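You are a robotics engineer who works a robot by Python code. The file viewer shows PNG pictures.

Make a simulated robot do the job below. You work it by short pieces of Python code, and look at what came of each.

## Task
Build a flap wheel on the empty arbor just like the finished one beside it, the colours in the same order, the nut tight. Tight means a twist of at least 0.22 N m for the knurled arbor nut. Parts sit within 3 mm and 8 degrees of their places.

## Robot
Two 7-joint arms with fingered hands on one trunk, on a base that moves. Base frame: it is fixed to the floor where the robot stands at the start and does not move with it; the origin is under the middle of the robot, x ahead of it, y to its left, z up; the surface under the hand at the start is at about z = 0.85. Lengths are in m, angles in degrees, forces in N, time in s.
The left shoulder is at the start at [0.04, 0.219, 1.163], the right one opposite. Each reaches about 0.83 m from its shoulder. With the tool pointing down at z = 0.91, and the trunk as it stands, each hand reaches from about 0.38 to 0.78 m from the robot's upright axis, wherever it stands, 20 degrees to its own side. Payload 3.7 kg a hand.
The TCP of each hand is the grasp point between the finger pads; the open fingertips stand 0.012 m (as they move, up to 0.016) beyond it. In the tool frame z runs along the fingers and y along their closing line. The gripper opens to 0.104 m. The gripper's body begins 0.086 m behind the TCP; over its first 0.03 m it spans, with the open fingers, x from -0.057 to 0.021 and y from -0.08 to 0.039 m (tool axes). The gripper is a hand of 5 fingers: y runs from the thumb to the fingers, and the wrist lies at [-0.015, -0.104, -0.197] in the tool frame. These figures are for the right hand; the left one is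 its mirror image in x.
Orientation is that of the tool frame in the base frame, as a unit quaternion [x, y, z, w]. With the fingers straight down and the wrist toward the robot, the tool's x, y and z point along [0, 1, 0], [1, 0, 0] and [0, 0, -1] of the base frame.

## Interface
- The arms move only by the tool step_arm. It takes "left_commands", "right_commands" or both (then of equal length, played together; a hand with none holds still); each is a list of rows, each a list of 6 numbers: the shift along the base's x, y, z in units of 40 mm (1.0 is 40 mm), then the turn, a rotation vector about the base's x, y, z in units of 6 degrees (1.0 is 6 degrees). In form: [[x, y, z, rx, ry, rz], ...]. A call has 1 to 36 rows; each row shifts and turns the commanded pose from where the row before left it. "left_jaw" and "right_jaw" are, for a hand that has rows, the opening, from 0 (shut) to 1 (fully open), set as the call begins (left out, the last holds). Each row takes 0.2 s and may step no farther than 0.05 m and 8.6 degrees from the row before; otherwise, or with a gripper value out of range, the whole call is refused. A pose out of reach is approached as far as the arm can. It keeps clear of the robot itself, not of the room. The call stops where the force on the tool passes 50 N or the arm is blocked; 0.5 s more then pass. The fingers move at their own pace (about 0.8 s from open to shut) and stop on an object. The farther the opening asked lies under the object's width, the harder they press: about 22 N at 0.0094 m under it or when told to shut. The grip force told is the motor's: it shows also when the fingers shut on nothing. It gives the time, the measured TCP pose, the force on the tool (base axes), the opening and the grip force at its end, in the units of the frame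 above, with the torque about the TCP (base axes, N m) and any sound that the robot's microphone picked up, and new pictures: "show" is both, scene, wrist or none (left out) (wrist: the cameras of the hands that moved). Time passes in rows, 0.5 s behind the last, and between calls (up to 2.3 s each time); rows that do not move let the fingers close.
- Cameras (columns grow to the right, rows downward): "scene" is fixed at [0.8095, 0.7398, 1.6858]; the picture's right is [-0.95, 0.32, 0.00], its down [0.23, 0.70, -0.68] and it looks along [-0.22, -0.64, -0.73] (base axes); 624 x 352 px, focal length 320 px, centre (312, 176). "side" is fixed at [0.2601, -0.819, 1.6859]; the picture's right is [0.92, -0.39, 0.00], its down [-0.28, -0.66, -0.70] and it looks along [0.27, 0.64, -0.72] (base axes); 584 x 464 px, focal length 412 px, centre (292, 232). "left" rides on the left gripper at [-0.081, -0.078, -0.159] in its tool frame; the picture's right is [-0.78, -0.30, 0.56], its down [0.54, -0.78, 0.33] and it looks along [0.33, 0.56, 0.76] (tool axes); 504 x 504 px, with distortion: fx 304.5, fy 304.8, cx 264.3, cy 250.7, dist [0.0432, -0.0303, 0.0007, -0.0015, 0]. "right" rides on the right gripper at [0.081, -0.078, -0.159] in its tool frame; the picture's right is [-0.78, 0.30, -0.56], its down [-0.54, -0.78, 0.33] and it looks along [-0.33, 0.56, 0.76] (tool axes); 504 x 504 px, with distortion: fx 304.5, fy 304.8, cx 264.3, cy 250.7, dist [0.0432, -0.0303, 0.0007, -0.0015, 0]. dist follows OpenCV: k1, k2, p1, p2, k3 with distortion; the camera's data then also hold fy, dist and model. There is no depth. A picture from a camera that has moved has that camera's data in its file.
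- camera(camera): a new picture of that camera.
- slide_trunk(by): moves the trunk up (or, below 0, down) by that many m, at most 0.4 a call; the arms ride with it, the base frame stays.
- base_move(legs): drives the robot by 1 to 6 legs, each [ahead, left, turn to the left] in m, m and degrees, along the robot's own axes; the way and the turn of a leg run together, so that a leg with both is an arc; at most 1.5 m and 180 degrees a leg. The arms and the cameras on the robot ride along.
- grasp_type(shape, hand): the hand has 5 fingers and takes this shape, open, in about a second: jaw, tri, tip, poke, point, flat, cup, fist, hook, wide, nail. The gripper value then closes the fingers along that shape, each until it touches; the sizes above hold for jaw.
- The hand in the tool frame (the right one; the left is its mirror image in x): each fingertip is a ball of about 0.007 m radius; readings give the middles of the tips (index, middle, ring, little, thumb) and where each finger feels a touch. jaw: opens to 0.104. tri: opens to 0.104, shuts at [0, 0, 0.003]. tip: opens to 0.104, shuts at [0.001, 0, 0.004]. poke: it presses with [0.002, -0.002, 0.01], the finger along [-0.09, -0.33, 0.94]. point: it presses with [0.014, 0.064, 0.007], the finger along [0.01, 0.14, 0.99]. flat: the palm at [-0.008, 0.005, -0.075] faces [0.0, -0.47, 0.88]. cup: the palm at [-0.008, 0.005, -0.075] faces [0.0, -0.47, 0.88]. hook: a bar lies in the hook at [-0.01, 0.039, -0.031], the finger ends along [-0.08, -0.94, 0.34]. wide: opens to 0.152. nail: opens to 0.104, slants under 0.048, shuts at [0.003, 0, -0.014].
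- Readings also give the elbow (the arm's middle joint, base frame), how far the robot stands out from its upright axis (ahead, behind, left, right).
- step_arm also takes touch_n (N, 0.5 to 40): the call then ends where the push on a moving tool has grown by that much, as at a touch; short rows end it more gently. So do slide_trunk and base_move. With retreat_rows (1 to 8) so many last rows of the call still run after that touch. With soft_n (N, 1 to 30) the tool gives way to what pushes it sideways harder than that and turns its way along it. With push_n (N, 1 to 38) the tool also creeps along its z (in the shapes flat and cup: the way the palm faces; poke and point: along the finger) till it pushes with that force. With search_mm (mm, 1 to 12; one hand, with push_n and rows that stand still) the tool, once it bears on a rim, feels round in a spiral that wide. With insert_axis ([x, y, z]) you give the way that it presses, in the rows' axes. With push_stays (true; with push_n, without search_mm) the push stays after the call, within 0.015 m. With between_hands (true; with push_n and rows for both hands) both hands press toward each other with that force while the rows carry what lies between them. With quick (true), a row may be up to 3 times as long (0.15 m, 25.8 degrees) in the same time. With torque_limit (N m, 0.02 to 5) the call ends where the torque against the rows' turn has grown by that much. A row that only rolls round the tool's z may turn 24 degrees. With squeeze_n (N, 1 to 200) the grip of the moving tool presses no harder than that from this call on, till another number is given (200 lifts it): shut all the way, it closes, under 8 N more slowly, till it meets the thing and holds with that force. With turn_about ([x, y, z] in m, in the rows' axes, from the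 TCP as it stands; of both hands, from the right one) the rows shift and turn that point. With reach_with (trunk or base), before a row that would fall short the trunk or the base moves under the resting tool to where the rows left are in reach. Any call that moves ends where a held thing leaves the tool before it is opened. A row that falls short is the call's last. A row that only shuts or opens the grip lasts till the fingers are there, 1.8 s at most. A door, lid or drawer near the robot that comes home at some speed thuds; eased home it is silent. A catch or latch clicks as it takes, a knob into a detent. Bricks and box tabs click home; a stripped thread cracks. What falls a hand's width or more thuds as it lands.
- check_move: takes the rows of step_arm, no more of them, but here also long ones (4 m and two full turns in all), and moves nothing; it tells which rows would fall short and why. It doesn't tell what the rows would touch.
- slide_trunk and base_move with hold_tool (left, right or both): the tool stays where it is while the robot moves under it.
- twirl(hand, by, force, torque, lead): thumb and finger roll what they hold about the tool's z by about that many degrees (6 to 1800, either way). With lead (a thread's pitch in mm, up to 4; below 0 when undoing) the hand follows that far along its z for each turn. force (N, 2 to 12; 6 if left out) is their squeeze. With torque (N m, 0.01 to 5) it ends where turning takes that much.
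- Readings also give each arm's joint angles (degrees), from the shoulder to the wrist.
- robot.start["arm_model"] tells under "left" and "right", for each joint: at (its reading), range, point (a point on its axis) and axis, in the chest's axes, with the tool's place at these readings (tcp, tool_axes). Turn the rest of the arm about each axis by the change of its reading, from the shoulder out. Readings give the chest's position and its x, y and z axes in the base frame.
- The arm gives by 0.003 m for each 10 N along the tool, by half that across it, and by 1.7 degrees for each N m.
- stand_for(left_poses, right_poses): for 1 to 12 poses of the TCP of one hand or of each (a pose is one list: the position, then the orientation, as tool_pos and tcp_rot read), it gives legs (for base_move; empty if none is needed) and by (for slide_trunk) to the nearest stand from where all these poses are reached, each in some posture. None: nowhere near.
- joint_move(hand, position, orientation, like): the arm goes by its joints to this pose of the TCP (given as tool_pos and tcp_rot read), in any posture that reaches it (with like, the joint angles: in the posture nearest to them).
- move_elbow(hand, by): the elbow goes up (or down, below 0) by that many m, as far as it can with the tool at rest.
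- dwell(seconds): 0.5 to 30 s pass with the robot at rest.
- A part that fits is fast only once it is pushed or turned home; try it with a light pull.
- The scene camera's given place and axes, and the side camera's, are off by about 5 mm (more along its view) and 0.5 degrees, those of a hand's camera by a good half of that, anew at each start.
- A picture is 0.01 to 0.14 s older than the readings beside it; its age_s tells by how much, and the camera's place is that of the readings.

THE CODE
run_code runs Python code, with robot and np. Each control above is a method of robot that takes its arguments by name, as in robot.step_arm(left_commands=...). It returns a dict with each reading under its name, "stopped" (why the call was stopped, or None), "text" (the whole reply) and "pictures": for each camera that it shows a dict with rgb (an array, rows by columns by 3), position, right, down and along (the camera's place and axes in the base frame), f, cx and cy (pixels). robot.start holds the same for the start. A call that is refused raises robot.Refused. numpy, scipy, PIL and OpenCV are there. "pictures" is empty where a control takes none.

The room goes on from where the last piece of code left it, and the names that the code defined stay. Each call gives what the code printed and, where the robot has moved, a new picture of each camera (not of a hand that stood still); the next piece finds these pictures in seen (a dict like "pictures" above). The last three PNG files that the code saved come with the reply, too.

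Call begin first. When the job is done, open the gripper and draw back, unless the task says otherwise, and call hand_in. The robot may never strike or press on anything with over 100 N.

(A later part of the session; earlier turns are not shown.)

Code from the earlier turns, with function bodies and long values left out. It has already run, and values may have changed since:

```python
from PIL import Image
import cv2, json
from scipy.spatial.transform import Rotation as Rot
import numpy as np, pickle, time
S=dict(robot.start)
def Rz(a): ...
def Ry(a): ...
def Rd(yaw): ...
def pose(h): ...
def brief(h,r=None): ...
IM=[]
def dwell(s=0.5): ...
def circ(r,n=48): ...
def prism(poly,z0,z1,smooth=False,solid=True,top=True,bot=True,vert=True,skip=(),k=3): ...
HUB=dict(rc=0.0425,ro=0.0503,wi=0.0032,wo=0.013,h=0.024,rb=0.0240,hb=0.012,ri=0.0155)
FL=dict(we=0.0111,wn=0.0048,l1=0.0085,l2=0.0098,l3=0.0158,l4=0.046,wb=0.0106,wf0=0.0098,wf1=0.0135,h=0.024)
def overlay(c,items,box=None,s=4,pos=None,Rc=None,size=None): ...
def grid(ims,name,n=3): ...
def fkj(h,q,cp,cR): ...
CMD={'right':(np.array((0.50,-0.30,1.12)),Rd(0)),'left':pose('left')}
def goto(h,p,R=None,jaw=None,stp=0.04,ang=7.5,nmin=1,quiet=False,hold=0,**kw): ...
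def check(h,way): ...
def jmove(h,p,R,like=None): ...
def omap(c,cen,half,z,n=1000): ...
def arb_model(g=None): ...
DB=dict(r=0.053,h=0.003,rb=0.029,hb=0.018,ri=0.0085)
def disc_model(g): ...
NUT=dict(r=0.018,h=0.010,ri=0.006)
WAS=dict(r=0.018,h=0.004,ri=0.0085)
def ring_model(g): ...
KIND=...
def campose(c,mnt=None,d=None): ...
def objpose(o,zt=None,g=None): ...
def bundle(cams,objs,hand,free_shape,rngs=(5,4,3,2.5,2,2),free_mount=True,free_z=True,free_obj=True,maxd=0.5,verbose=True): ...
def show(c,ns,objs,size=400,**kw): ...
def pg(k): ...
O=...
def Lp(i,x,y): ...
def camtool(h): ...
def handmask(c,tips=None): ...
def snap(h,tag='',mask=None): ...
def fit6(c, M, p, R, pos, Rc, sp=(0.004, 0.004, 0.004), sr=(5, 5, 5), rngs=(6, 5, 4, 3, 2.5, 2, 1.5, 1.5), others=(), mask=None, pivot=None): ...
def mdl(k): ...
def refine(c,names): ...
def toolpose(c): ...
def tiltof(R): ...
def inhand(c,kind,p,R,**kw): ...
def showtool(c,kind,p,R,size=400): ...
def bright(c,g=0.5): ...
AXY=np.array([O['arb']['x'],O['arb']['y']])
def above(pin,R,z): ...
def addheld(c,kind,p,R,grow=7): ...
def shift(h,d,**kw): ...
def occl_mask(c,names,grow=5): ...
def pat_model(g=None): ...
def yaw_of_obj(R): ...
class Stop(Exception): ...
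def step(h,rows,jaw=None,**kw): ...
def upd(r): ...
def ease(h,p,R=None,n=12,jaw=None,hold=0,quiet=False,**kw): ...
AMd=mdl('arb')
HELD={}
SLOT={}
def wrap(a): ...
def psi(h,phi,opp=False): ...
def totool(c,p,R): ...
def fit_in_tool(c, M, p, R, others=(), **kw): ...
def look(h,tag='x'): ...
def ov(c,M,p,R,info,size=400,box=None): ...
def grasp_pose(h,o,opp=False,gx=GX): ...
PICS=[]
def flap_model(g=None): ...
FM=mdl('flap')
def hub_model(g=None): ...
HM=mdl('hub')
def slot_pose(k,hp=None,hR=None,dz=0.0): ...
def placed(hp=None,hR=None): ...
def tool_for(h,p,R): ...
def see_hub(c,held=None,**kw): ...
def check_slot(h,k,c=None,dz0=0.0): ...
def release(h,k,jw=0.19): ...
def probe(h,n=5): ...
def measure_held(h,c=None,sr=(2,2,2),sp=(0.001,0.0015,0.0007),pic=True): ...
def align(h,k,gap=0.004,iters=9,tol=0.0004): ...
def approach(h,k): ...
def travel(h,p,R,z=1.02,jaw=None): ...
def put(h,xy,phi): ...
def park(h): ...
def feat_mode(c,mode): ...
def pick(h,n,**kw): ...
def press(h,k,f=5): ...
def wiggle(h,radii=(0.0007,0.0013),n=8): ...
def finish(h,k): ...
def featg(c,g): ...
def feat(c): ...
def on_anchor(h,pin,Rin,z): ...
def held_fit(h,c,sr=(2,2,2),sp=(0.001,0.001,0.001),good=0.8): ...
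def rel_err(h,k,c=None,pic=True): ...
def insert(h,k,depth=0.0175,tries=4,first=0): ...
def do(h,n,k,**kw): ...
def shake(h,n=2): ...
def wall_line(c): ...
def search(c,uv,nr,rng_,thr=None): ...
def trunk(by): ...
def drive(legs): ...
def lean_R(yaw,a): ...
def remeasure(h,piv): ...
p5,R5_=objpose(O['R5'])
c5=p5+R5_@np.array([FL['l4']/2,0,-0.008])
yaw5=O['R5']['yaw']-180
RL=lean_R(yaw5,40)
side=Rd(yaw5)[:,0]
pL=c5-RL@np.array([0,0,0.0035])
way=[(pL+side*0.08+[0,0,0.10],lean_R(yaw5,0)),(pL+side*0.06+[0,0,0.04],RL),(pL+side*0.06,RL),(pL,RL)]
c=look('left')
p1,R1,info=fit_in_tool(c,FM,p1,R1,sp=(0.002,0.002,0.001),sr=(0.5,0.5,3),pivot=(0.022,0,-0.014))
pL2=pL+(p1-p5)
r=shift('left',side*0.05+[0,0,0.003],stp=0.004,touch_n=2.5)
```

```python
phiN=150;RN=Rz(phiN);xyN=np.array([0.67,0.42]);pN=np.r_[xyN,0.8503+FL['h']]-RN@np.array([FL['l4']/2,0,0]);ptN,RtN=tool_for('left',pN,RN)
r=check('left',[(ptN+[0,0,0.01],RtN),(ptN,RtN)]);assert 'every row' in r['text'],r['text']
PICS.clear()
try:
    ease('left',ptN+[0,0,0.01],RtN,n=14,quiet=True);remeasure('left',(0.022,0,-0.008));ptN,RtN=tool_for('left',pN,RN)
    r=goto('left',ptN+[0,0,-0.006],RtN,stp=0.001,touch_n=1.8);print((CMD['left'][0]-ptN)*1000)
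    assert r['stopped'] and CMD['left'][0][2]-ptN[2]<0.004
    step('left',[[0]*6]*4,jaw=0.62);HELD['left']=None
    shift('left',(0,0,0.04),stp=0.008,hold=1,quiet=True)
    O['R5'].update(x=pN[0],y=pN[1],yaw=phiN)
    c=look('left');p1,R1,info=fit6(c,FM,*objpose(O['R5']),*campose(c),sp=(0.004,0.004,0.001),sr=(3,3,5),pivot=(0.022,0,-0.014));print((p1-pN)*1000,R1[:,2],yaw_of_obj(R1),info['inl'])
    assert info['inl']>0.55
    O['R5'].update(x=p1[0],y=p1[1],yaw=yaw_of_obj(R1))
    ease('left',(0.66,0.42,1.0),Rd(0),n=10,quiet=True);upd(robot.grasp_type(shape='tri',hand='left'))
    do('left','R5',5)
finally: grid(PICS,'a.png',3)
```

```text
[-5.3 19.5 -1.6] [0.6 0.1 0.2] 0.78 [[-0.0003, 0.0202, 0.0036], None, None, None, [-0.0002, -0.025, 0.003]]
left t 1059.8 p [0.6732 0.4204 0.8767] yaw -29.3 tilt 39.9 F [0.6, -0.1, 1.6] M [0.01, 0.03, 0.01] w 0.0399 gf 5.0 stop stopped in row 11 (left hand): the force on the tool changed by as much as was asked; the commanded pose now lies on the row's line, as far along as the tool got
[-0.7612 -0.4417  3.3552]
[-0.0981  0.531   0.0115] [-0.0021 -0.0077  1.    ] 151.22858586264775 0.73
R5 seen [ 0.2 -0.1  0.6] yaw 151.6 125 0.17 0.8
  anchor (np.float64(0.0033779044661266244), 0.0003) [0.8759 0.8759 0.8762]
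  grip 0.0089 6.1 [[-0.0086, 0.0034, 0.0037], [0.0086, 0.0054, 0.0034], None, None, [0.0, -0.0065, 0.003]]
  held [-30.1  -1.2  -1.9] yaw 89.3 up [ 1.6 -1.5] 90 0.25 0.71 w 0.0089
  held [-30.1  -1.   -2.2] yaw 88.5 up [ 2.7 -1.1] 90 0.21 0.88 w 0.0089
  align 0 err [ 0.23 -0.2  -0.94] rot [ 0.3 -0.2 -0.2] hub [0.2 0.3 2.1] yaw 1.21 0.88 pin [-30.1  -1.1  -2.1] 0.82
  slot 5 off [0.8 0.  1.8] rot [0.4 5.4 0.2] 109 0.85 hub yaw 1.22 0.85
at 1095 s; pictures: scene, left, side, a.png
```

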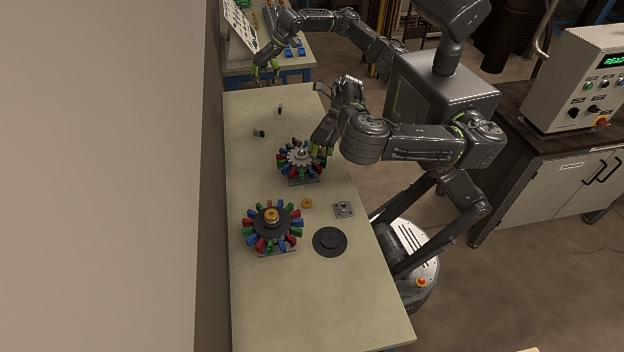

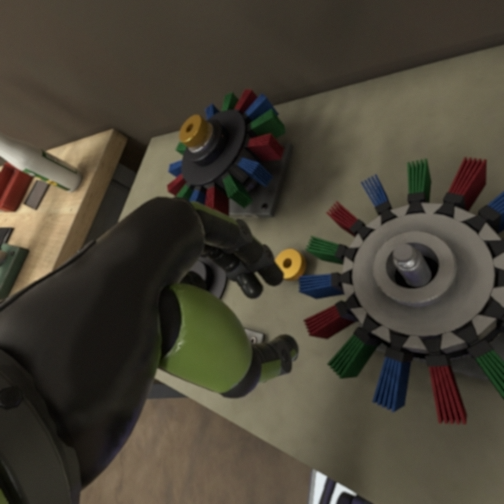

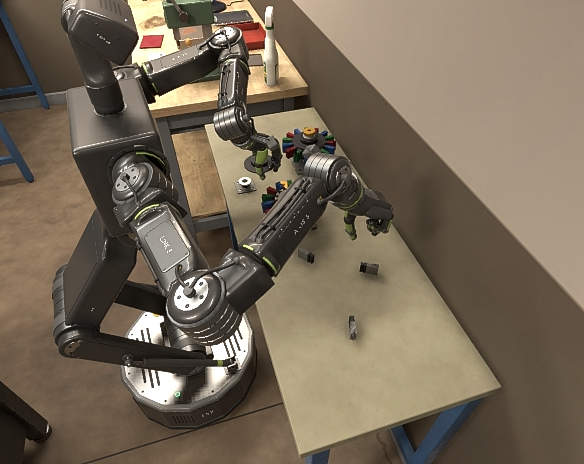

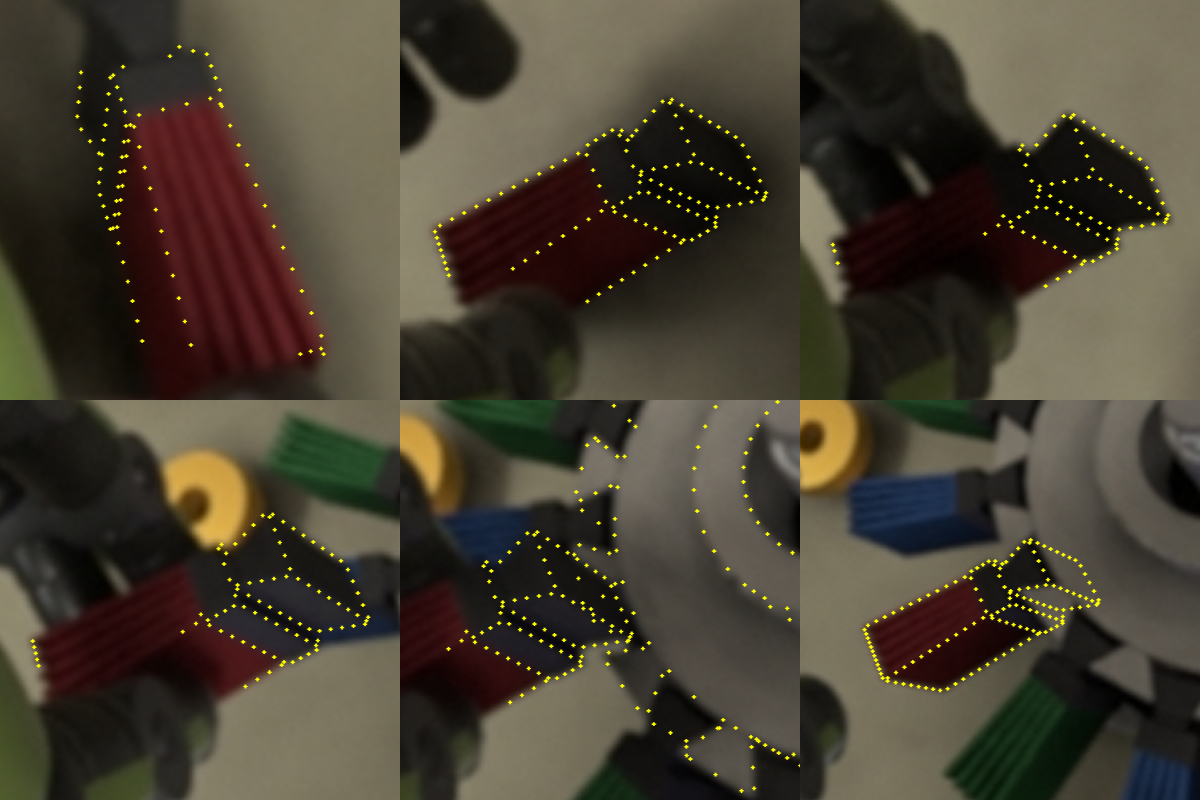

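```python
travel('left',(0.64,0.52,1.06),Rd(0))
drive([[-0.08,0.0,0]])
def survey(views,h='right'):
    res={k:[] for k in range(15)};ims=[]
    for p,R in views:
        travel(h,p,R,z=1.03,jaw=0.3);step(h,[[0]*6]);c=look(h,'survey');hp,hR,info=see_hub(c);O['hub']['yaw']=yaw_of_obj(hR);print('hub',hp,O['hub']['yaw'],info['inl']);items=[]
        for k in range(15):
            ps,Rs=slot_pose(k,hp,hR,FL['h']-HUB['h']);oth=[(HM,hp,hR),(AMd,)+objpose(O['arb'])]+[(FM,)+slot_pose(j,hp,hR,FL['h']-HUB['h']) for j in range(15) if j!=k]
            p1,R1,fi=fit6(c,FM,ps+[0,0,0.0005],Rs@Ry(4),*info['cam'],sp=(0.0006,0.0006,0.002),sr=(2,2,2),others=oth,rngs=(3,2.5,2,1.5,1.5))
            if fi['n']>50 and fi['inl']>0.55: res[k].append(np.r_[Rs.T@(p1-ps)*1000,Rot.from_matrix(Rs.T@R1).as_rotvec(degrees=True)])
        ims.append(c['rgb'])
    for k in range(15): print(k,SLOT[k],len(res[k]),np.mean(res[k],0).round(1) if res[k] else None)
    return ims
ims=survey([((0.60,-0.11,1.0),Rd(15)),((0.66,-0.10,1.02),Rd(-10)),((0.65,-0.09,1.02),Rd(60))])
grid([cv2.resize(i[120:504,0:384],(620,620),interpolation=cv2.INTER_CUBIC) for i in ims],'a.png',2)
```

```text
None [0.1102, 0.0796, 0.1]
hub [ 0.5905 -0.0292  0.9383] 1.2912070120547103 0.89
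hub [ 0.5899 -0.0292  0.9373] 1.2622068487639357 0.96
hub [ 0.5902 -0.0292  0.9376] 1.2396363277249272 0.9
0 G5 3 [ 0.2  0.1  1.6  1.4  4.1 -0.3]
1 B5 3 [ 0.3 -0.   0.7  0.8  3.7 -0.2]
2 R1 3 [ 0.2  0.1  1.   0.3  3.5 -0.1]
3 G3 2 [-0.1  0.   1.  -0.8  3.4  0.3]
4 B1 2 [ 0.1  0.1  1.3 -0.1  3.6  0.7]
5 R5 2 [ 0.2 -0.   1.7  0.5  4.1  0.6]
6 G2 2 [ 0.4  0.1  1.2  0.4  4.9 -0.1]
7 B3 2 [ 0.7 -0.2  1.  -0.2  6.   0.4]
8 R4 2 [ 0.8 -0.3  0.3 -0.4  4.3  0.4]
9 G4 2 [ 0.6 -0.2  2.  -0.4  4.7  0.1]
10 B2 3 [0.6 0.  1.7 0.6 5.1 0.1]
11 R3 3 [ 0.5 -0.1  1.7  0.7  5.  -0.2]
12 G1 3 [ 0.5  0.1  1.3  0.2  5.  -0.3]
13 B4 3 [ 0.3 -0.   1.8 -0.1  4.8 -0.5]
14 R2 3 [ 0.4  0.1  1.6 -0.5  4.8 -0.3]
at 1116 s; pictures: scene, right, left, side, a.png
```

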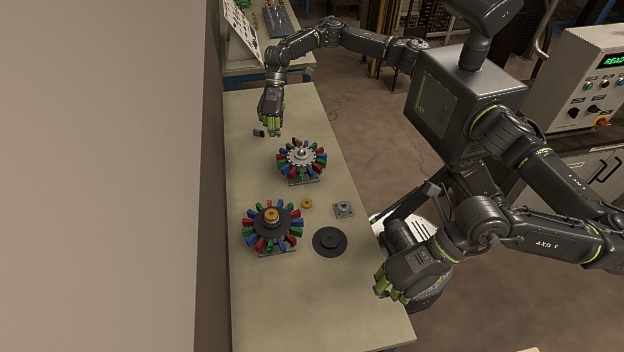

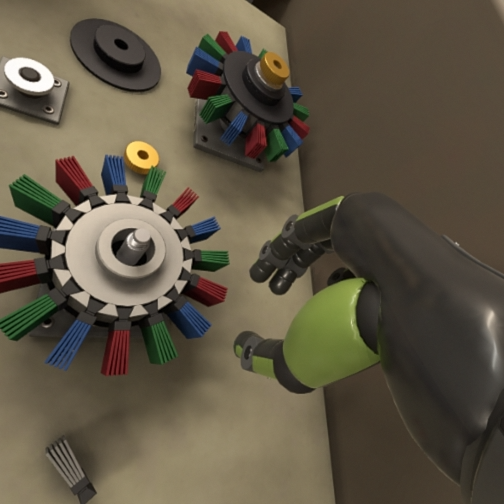

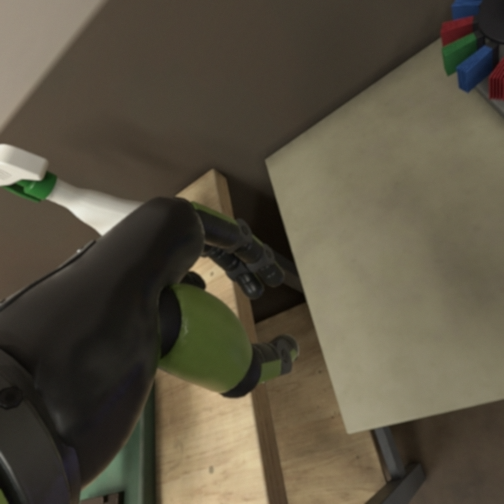

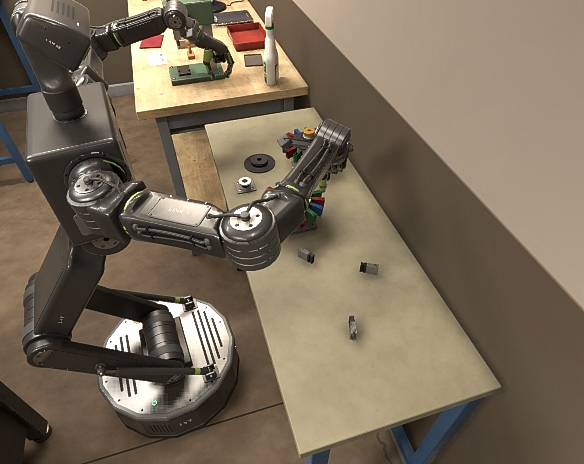

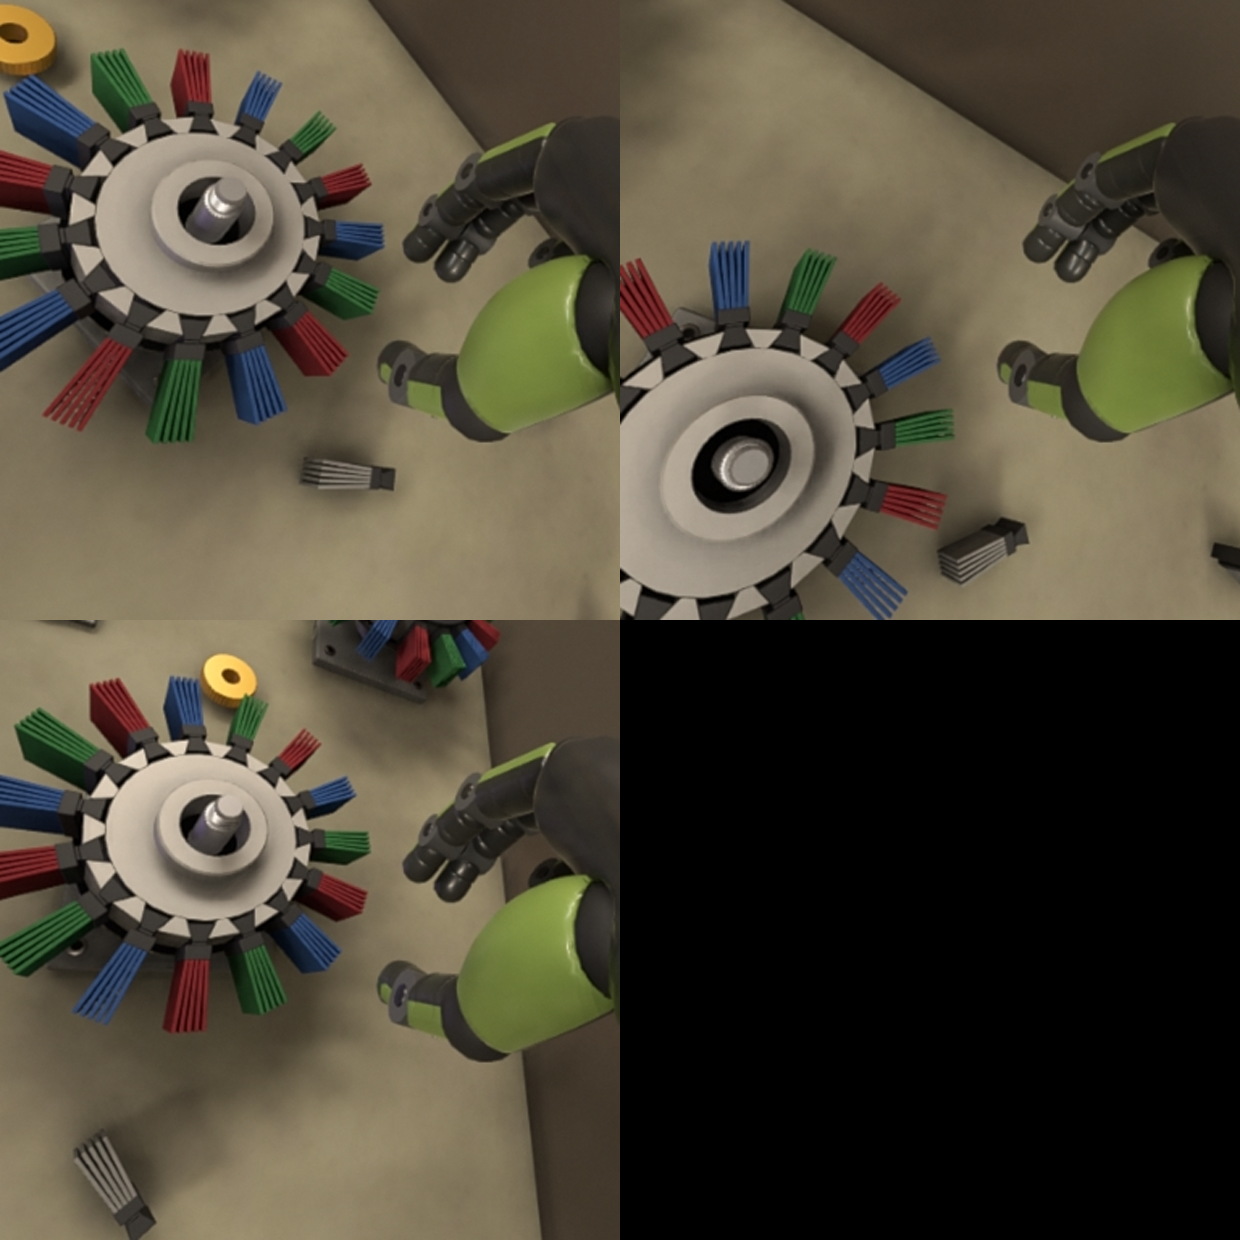

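```python
views=[((0.60,0.19,0.97),Rd(25)),((0.55,0.12,0.97),Rd(30)),((0.54,0.16,0.95),Rd(20)@Ry(-30)),((0.62,0.12,1.0),Rd(50))]
r=check('right',[((0.60,0.0,1.04),Rd(30))]+views);print(r['text'].split('\n')[0]);assert 'every row' in r['text']
cs=[]
for p,R in views:
    travel('right',p,R,z=1.02,jaw=0.3);step('right',[[0]*6]);cs.append(look('right','small'))
grid([c['rgb'] for c in cs],'a.png',2)
```

```text
every row is in reach
at 1135 s; pictures: scene, right, side, a.png
```

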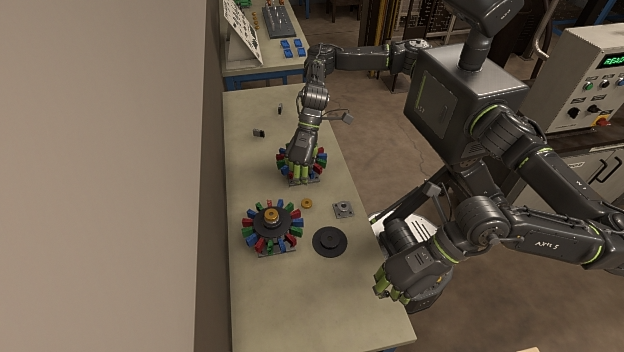

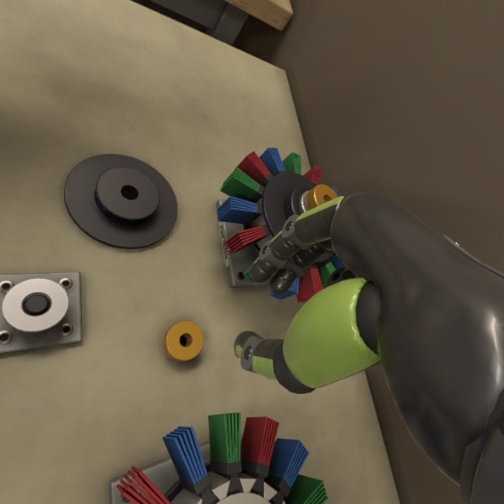

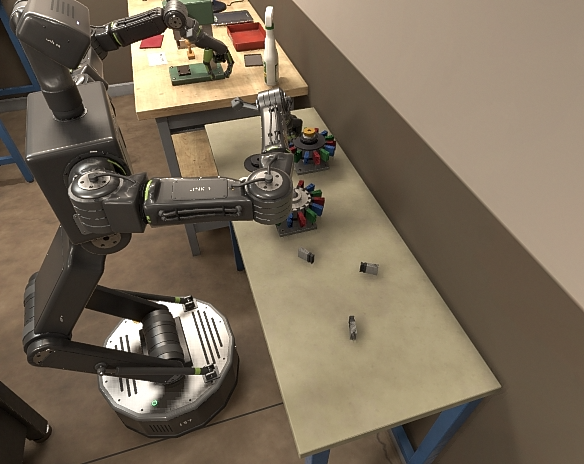

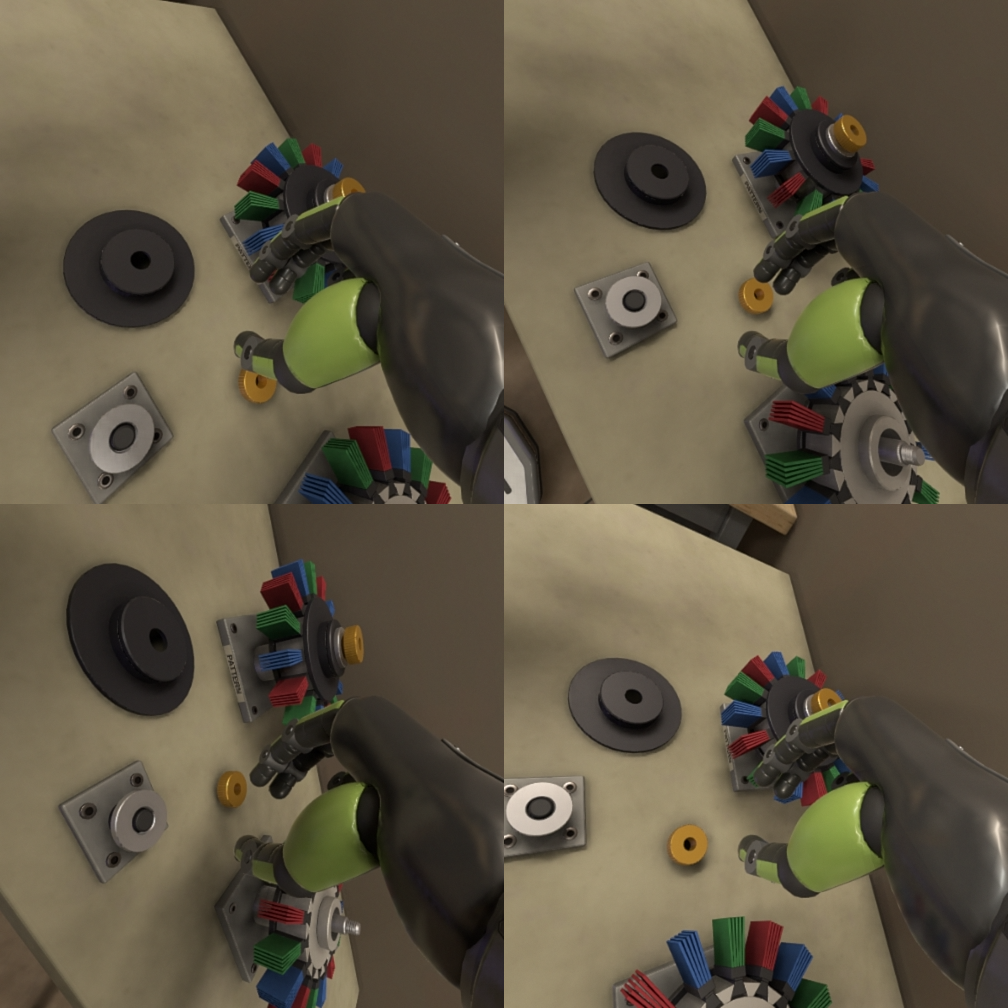

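```python
NUT.update(z0=0.003)
def nut_model(g): return [prism(circ(g['r'],36),g['z0'],g['h'],True),prism(circ(g['ri'],20),0,g['h'],True,solid=False,bot=False)]
KIND['nut']=(nut_model,NUT);WAS['h']=0.004;O['was']['dz']=0.020
for c in cs: c['skip']=[]
cs[2]['skip']=[]
sd_=bundle(cs,{n:O[n] for n in('db','nut','was','pat')},'right',{'db':list(DB),'nut':list(NUT),'was':list(WAS)},rngs=(4,3,2.5,2,1.5,1.5),free_mount=False,free_z=False,free_obj=['db','nut','was'])
for k in('db','nut','was'): print(k,{a:float(round(b*1000,2)) for a,b in KIND[k][1].items()},round(O[k]['x'],4),round(O[k]['y'],4),O[k].get('dz'))
c=cs[2]
def cr(c,u,v,r,s=400): return cv2.resize(c['rgb'][v-r:v+r,u-r:u+r],(s,s),interpolation=cv2.INTER_CUBIC)
grid([show(c,['db'],O),show(c,['was'],O),show(c,['nut'],O),cr(c,340,145,35),cr(c,130,318,45),cr(c,232,285,25)],'a.png',3)
```

```text
it 0 n 2490 med 0.636
it 5 n 2467 med 0.261
db {'r': 53.41, 'h': 2.23, 'rb': 28.53, 'hb': 17.49, 'ri': 8.0} 0.597 0.2676 None
nut {'r': 18.04, 'h': 14.72, 'ri': 6.09, 'z0': 3.77} 0.6203 0.1148 None
was {'r': 19.69, 'h': 4.26, 'ri': 8.75} 0.5138 0.1706 0.01945066270841054
at 1135 s; pictures: a.png
```

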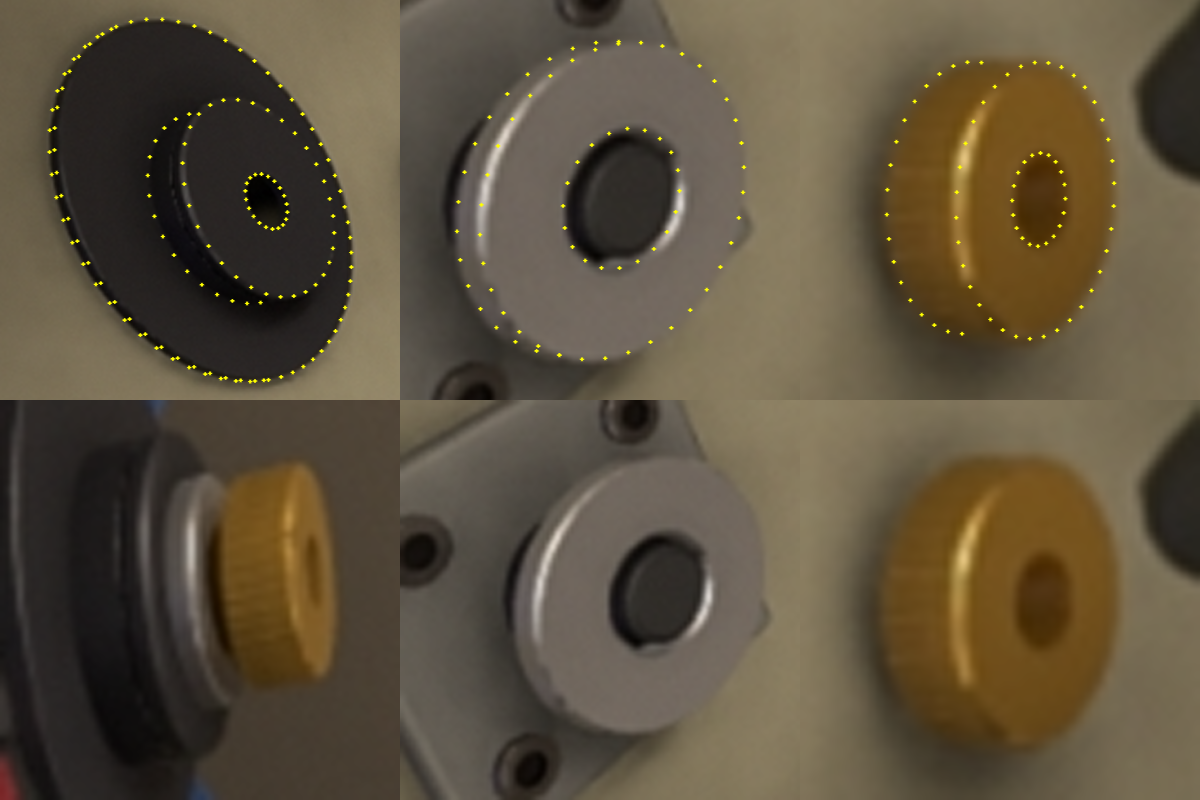

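```python
travel('right',(0.58,-0.28,1.05),Rd(0))
DB['h']=0.003
h='left';a=O['db'];RC_=Rd(-20);pC=np.array([a['x'],a['y'],0.8665])
travel(h,pC+[0,0,0.06],RC_,jaw=0.70)
goto(h,pC+[0,0,0.022],RC_,stp=0.012,hold=2,quiet=True)
def dark(c):
    c['feat']=cv2.GaussianBlur((c['rgb'].astype(np.float32)/255)*2.5,(0,0),0.5);return c
c=dark(look(h));p1,R1,info=fit_in_tool(c,mdl('db'),*objpose(O['db']),sp=(0.003,0.003,0.001),sr=(0.3,0.3,0.01));print((p1-objpose(O['db'])[0])*1000,info['inl'],c['tp']-c['cp'])
PICS.clear();PICS.append(ov(c,mdl('db'),p1,R1,info,size=600))
xy=p1[:2]+(RC_@np.array([0,-0.0004,0]))[:2]
goto(h,np.r_[xy,0.876],RC_,stp=0.004,quiet=True)
r=goto(h,np.r_[xy,0.860],RC_,stp=0.001,touch_n=2.0);print(S['left_touch']);assert r['stopped']
step(h,[[0]*6]*3,jaw=0.0,squeeze_n=13);brief(h);print(S['left_touch'])
pt,Rt=pose(h);po,Ro=objpose(O['db']);pin,Rin=Rt.T@(po-pt),Rt.T@Ro
shift(h,(0,0,0.007),stp=0.002,hold=3);print(S['left_mean force'],S['left_touch'])
for i in range(4):
    c=dark(look(h));p1,R1,info=inhand(c,'db',pin,Rin,sp=(0.002,0.002,0.001),sr=(2,2,0.01),rngs=(4,3,3,2,2,1.5));print((p1*1000).round(1),np.degrees(R1[:2,2]).round(1),info['inl'],S['left_width'],S['left_finger_force'])
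    step(h,[[0,0,0.15,0,0,0],[0.1,0,-0.15,0,0,0.3],[0,0,0.15,0,0,0],[-0.1,0,-0.15,0,0,-0.3]]*3+[[0]*6]*2);print(S['left_mean force'],S['left_touch'])
PICS.append(showtool(c,'db',p1,R1,600));grid(PICS,'a.png',2)
```

```text
[-0.2842  0.2915  0.9516] 0.82 [-0.0003 -0.002  -0.001 ]
left t 1151.2 p [0.5953 0.2675 0.8667] yaw -20.0 tilt 0.1 F [0.4, 0.4, 1.1] M [0.03, -0.05, 0.01] w 0.0722 gf 0.1 stop stopped in row 13 (left hand): the force on the tool changed by as much as was asked; the commanded pose now lies on the row's line, as far along as the tool got
[None, [0.0121, 0.0446, 0.0115], None, None, None]
left t 1153.2 p [0.5954 0.2681 0.8664] yaw -20.0 tilt 0.1 F [1.3, 0.3, -0.5] M [-0.04, -0.01, 0.04] w 0.0507 gf 13.6 stop None
[[-0.0091, 0.0293, 0.0044], [0.0056, 0.029, 0.0046], None, None, [0.0003, -0.0268, 0.0033]]
left t 1154.7 p [0.5952 0.2678 0.8744] yaw -20.0 tilt 0.1 F [-0.5, -0.3, -4.9] M [-0.02, -0.03, -0.02] w 0.0499 gf 13.3 stop None
[-0.07, 0.08, -4.23] [[-0.0093, 0.0282, 0.0039], [0.0062, 0.028, 0.0043], None, None, [-0.0002, -0.0267, 0.0029]]
[-0.8  0.9 16.9] [0.2 0.2] 0.78 0.0499 13.3
[-0.18, -0.26, -4.41] [[-0.0087, 0.0279, 0.0041], [0.0065, 0.0273, 0.0039], None, None, [0.0, -0.0283, 0.0027]]
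[-0.9  0.9 17.1] [-0.   0.1] 0.67 0.0497 13.2
[-0.17, -0.21, -4.55] [[-0.0092, 0.0283, 0.0038], [0.006, 0.0288, 0.0029], None, None, [0.0, -0.0275, 0.0033]]
[-0.9  0.8 17.2] [-0.1  0.1] 0.66 0.0497 12.5
[-0.04, -0.21, -4.23] [[-0.009, 0.0287, 0.0037], [0.0067, 0.027, 0.0037], None, None, [-0.0002, -0.0268, 0.0028]]
[-1.2  1.1 17.6] [1.5 0.5] 0.74 0.0489 13.5
[-0.11, -0.02, -4.64] [[-0.009, 0.0277, 0.0034], [0.0067, 0.0281, 0.0037], None, None, [0.0001, -0.0273, 0.0028]]
at 1166 s; pictures: scene, right, left, side, a.png
```

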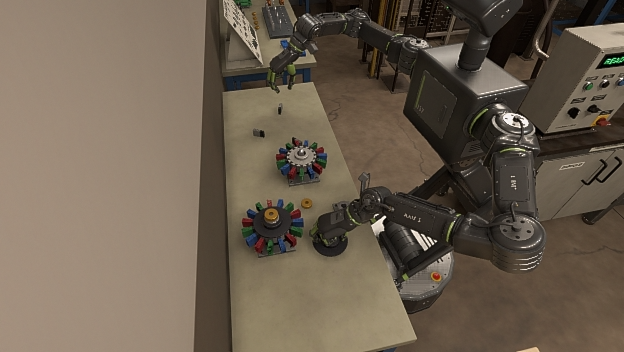

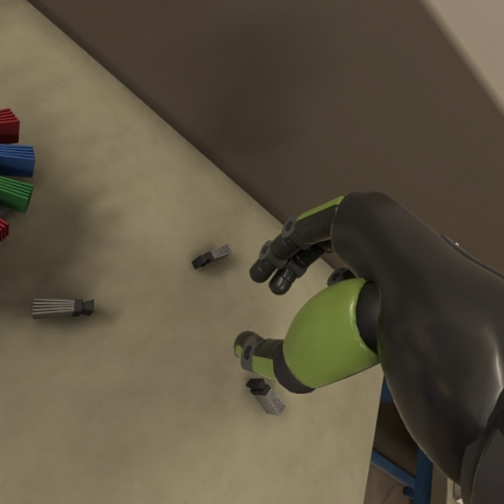

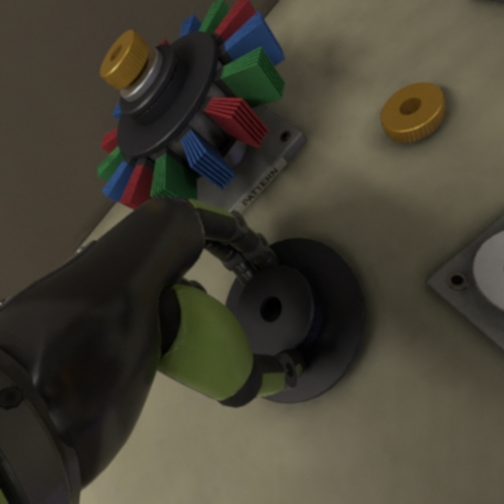

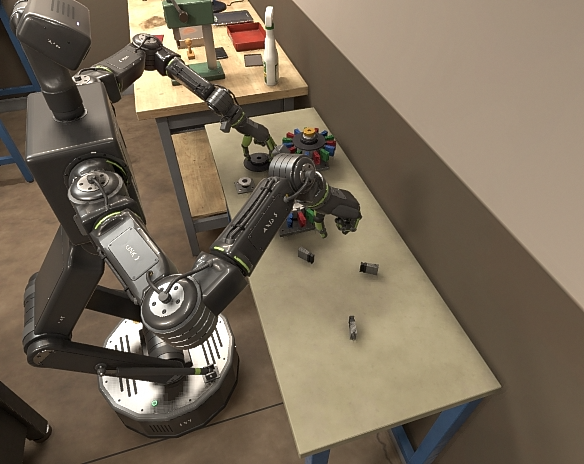

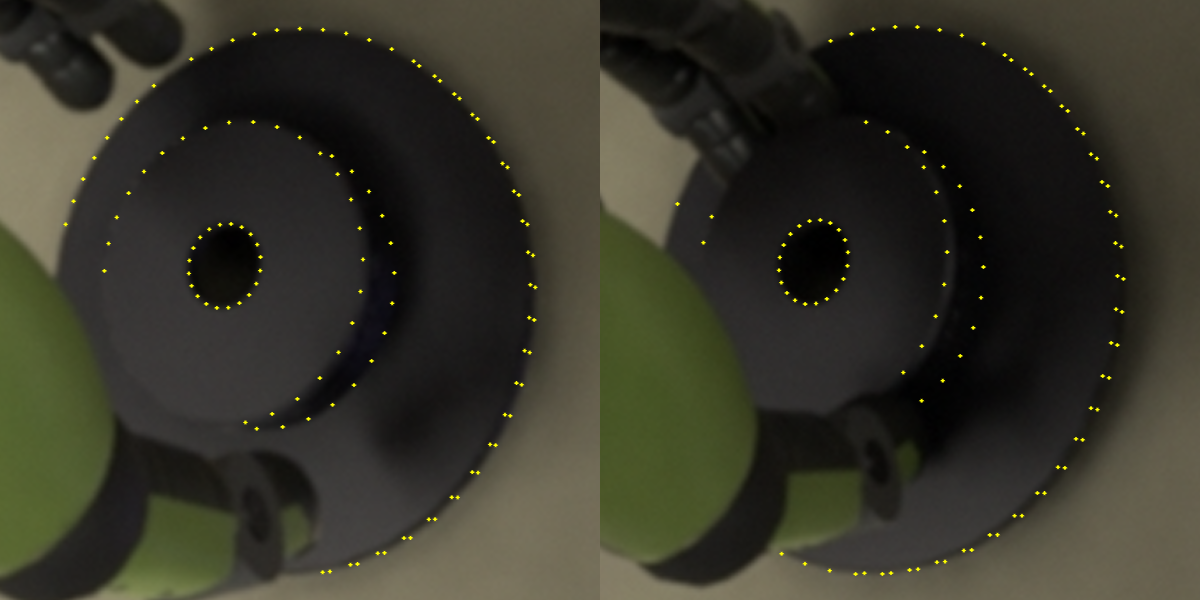

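```python
def cover_z(h,pin,Rin):
    c=dark(look(h));p1,R1,info=inhand(c,'db',pin,Rin,sp=(0.001,0.001,0.001),sr=(0.7,0.7,0.01),rngs=(3,3,2,2,1.5))
    g=cv2.GaussianBlur(c['rgb'].astype(np.float32).sum(2),(0,0),1.0)[288:330,250:292];t=g.min()+0.5*(np.median(g)-g.min());w=np.clip(t-g,0,None);yy,xx=np.mgrid[288:330,250:292]
    print('t',S['t'],(p1*1000).round(1),np.degrees(R1[:2,2]).round(1),info['inl'],'bore px',round((w*xx).sum()/w.sum(),2),round((w*yy).sum()/w.sum(),2),S[h+'_width'],S[h+'_finger_force']);return p1,R1
for c in [c for c in IM if c['hand']=='left'][-4:]:
    g=cv2.GaussianBlur(c['rgb'].astype(np.float32).sum(2),(0,0),1.0)[288:330,250:292];t=g.min()+0.5*(np.median(g)-g.min());w=np.clip(t-g,0,None);yy,xx=np.mgrid[288:330,250:292];print(round((w*xx).sum()/w.sum(),2),round((w*yy).sum()/w.sum(),2))
cover_z(h,pin,Rin)
for i in range(3): dwell(4);cover_z(h,pin,Rin)
p0=CMD[h][0].copy()
for i in range(2):
    ease(h,p0+[0.0,0.08,0.003],n=12,quiet=True);cover_z(h,pin,Rin);ease(h,p0,n=12,quiet=True);cover_z(h,pin,Rin)
```

```text
270.48 308.34
270.86 308.59
271.0 308.66
270.35 307.94
t 1166.3 [-1.1  1.3 17.9] [1.1 0.4] 0.72 bore px 271.07 307.75 0.0488 12.9
t 1170.3 [-1.1  1.3 18. ] [0.9 0.6] 0.66 bore px 271.19 308.25 0.0488 13.1
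t 1174.3 [-1.1  1.4 18. ] [0.9 0.5] 0.61 bore px 271.24 308.26 0.0488 13.6
t 1178.3 [-1.1  1.3 17.9] [0.9 0.6] 0.7 bore px 271.28 308.18 0.0488 13.2
t 1181.8 [-0.8  1.1 16.6] [0.  1.5] 0.53 bore px 272.73 308.85 0.0487 13.0
t 1185.1 [-0.3  1.1 17.6] [-0.3  0.9] 0.5 bore px 272.14 308.09 0.0493 13.2
t 1188.6 [-0.8  1.4 18.2] [-0.4  0.5] 0.62 bore px 272.48 307.96 0.0488 13.0
t 1191.5 [-0.7  1.4 18.2] [-0.2  0.8] 0.52 bore px 271.7 307.67 0.0488 13.2
at 1191 s; pictures: scene, side
```

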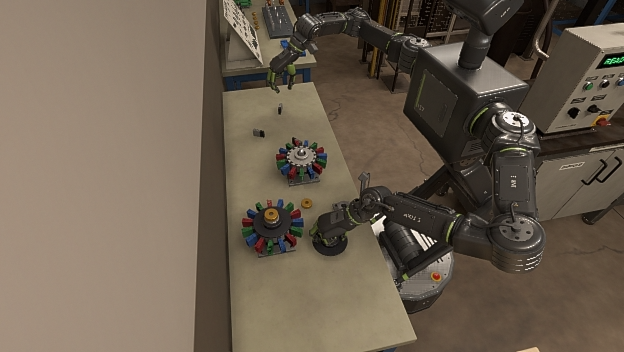

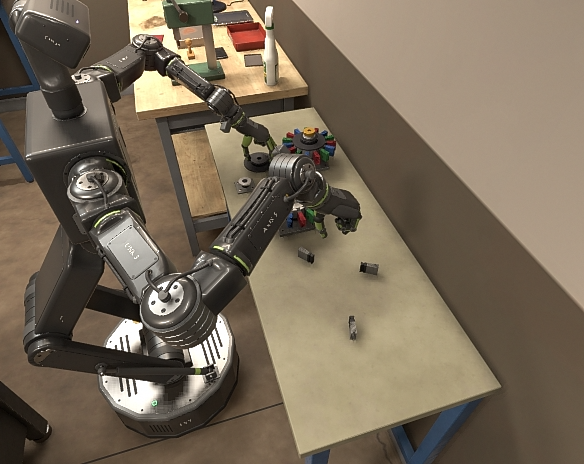

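```python
r=shift(h,(0,0,-0.012),stp=0.001,touch_n=4);assert r['stopped']
step(h,[[0]*6]*3,jaw=0.68);shift(h,(0,0,0.02),stp=0.005,hold=2,quiet=True)
c=dark(look(h));p1,R1,info=fit_in_tool(c,mdl('db'),*objpose(O['db']),sp=(0.004,0.004,0.001),sr=(0.3,0.3,0.01));print((p1-objpose(O['db'])[0])*1000,info['inl']);assert info['inl']>0.6
O['db'].update(x=p1[0],y=p1[1]);xy=p1[:2]+(RC_@np.array([0.0006,-0.0006,0]))[:2]
goto(h,np.r_[xy,0.874],RC_,stp=0.004,quiet=True)
r=goto(h,np.r_[xy,0.860],RC_,stp=0.001,touch_n=2.5);assert r['stopped']
shift(h,(0,0,-0.0005),quiet=True)
step(h,[[0]*6]*3,jaw=0.0,squeeze_n=13);brief(h);print(S['left_touch'])
pt,Rt=pose(h);po,Ro=objpose(O['db']);pin,Rin=Rt.T@(po-pt),Rt.T@Ro;print(pin)
CMD[h]=(CMD[h][0],RC_)
shift(h,(0,0,0.007),stp=0.002,hold=1,quiet=True);pinC,RinC=cover_z(h,pin,Rin);assert pinC[2]<0.0175
ease(h,(0.60,0.19,0.975),RC_,n=16,quiet=True)
pinC,RinC=cover_z(h,pinC,RinC);assert pinC[2]<0.0183
ease(h,above(pinC,RC_,0.979)+[0,0.05,0.002],RC_,n=14,quiet=True)
ease(h,above(pinC,RC_,0.979),RC_,n=6,quiet=True)
r=goto(h,above(pinC,RC_,0.961),RC_,stp=0.003,touch_n=3,hold=1)
pinC,RinC=cover_z(h,pinC,RinC)
```

```text
left t 1193.9 p [0.5963 0.2678 0.8685] yaw -19.8 tilt 0.2 F [-0.2, 0.6, -2.3] M [0.01, -0.06, 0.04] w 0.0488 gf 13.0 stop stopped in row 10 (left hand): the force on the tool changed by as much as was asked; the commanded pose now lies on the row's line, as far along as the tool got
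[-0.7106 -2.2548  0.5904] 0.7
left t 1201.3 p [0.5963 0.2654 0.8679] yaw -20.2 tilt 0.0 F [0.1, 0.3, 1.0] M [-0.04, -0.06, 0.04] w 0.0716 gf 0.0 stop stopped in row 10 (left hand): the force on the tool changed by as much as was asked; the commanded pose now lies on the row's line, as far along as the tool got
left t 1203.6 p [0.596  0.2653 0.8675] yaw -20.2 tilt 0.3 F [1.2, 0.8, 1.1] M [-0.06, -0.04, -0.02] w 0.0498 gf 13.1 stop None
[[-0.0091, 0.0285, 0.0046], [0.0074, 0.0273, 0.0048], None, None, [0.0005, -0.0277, 0.003]]
[0.0001 0.0002 0.0172]
t 1204.9 [-0.5  0.2 16.9] [-0.   0.3] 0.69 bore px 270.18 309.17 0.0492 12.9
t 1208.6 [-0.4  0.4 18. ] [-0.8 -0.7] 0.65 bore px 267.94 292.44 0.0489 13.3
left t 1215.0 p [ 0.5915 -0.0272  0.9792] yaw -20.2 tilt 0.2 F [-0.5, -0.1, -3.7] M [-0.02, -0.04, 0.04] w 0.0488 gf 13.5 stop None
t 1215.0 [-0.7  0.1 17.2] [-0.9 -0.5] 0.71 bore px 267.49 313.82 0.0488 13.5
at 1215 s; pictures: scene, left, side
```

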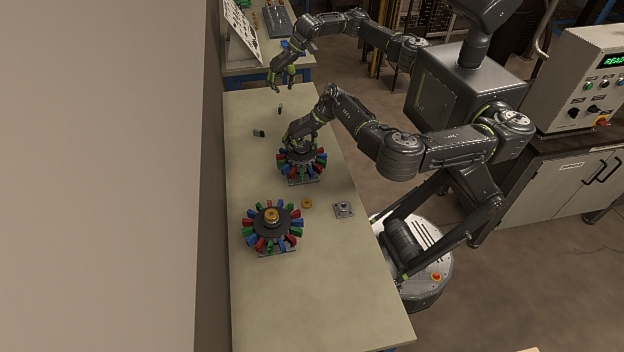

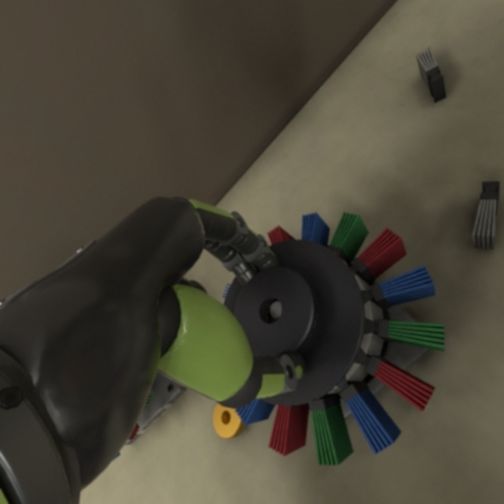

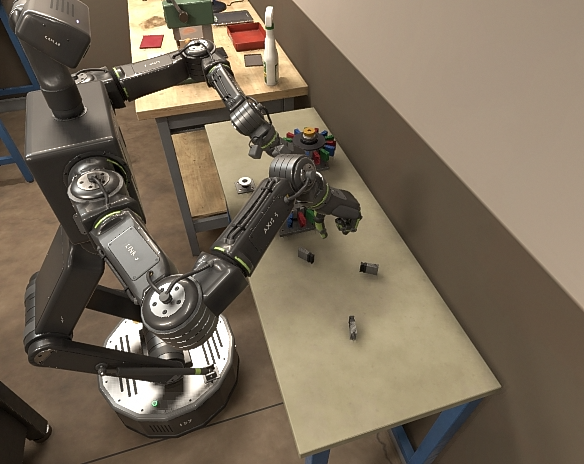

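```python
def cover_align(h):
    global pinC,RinC
    c=dark(look(h));pinC,RinC,fi=inhand(c,'db',pinC,RinC,sp=(0.001,0.001,0.0005),sr=(0.7,0.7,0.01),rngs=(3,3,2,2,1.5));c.pop('feat')
    pf,Rf=c['cp']+c['tRm']@pinC,c['tRm']@RinC
    hp,hR=objpose(O['hub']);hp=hp-[0,0,c['tp'][2]-c['cp'][2]]
    hp,hR,info=fit_in_tool(c,HM,hp,hR,others=[(mdl('db'),pf,Rf)]+placed(),sp=(0.002,0.002,0.0006),sr=(0.2,0.2,0.5),rngs=(4,3,2.5,2,1.5,1.5))
    e=hp-pf;print('hub - cover',(e*1000).round(2),info['n'],info['inl'],fi['inl'],(info['sd'][:3]*1000).round(2),'tool-cmd',((c['tp']-c['cp'])*1000).round(1))
    PICS.append(overlay(c,[(HM,hp,hR),(mdl('db'),pf,Rf)],pos=info['cam'][0],Rc=info['cam'][1],size=600,box=(220,230,400,410)));PICS.append(cv2.resize(bright(c)['rgb'][285:335,245:295],(600,600),interpolation=cv2.INTER_CUBIC))
    return e
PICS.clear();e=cover_align(h)
shift(h,np.r_[e[:2]+(AXY-objpose(O['hub'])[0][:2])*0.6,-0.003],stp=0.002,hold=1);e=cover_align(h)
grid(PICS,'a.png',2)
```

```text
hub - cover [  0.15  -2.   -25.84] 54 0.81 0.65 [0.16 0.15 0.5 ] tool-cmd [-0.7  1.3  0.2]
left t 1215.9 p [ 0.5936 -0.0284  0.9756] yaw -20.2 tilt 0.1 F [0.0, 0.0, -3.8] M [-0.03, -0.01, -0.03] w 0.0488 gf 13.1 stop None
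hub - cover [ -1.06  -0.36 -22.4 ] 52 0.92 0.63 [0.15 0.15 0.5 ] tool-cmd [ 0.9  1.6 -0.4]
at 1216 s; pictures: scene, left, side, a.png
```

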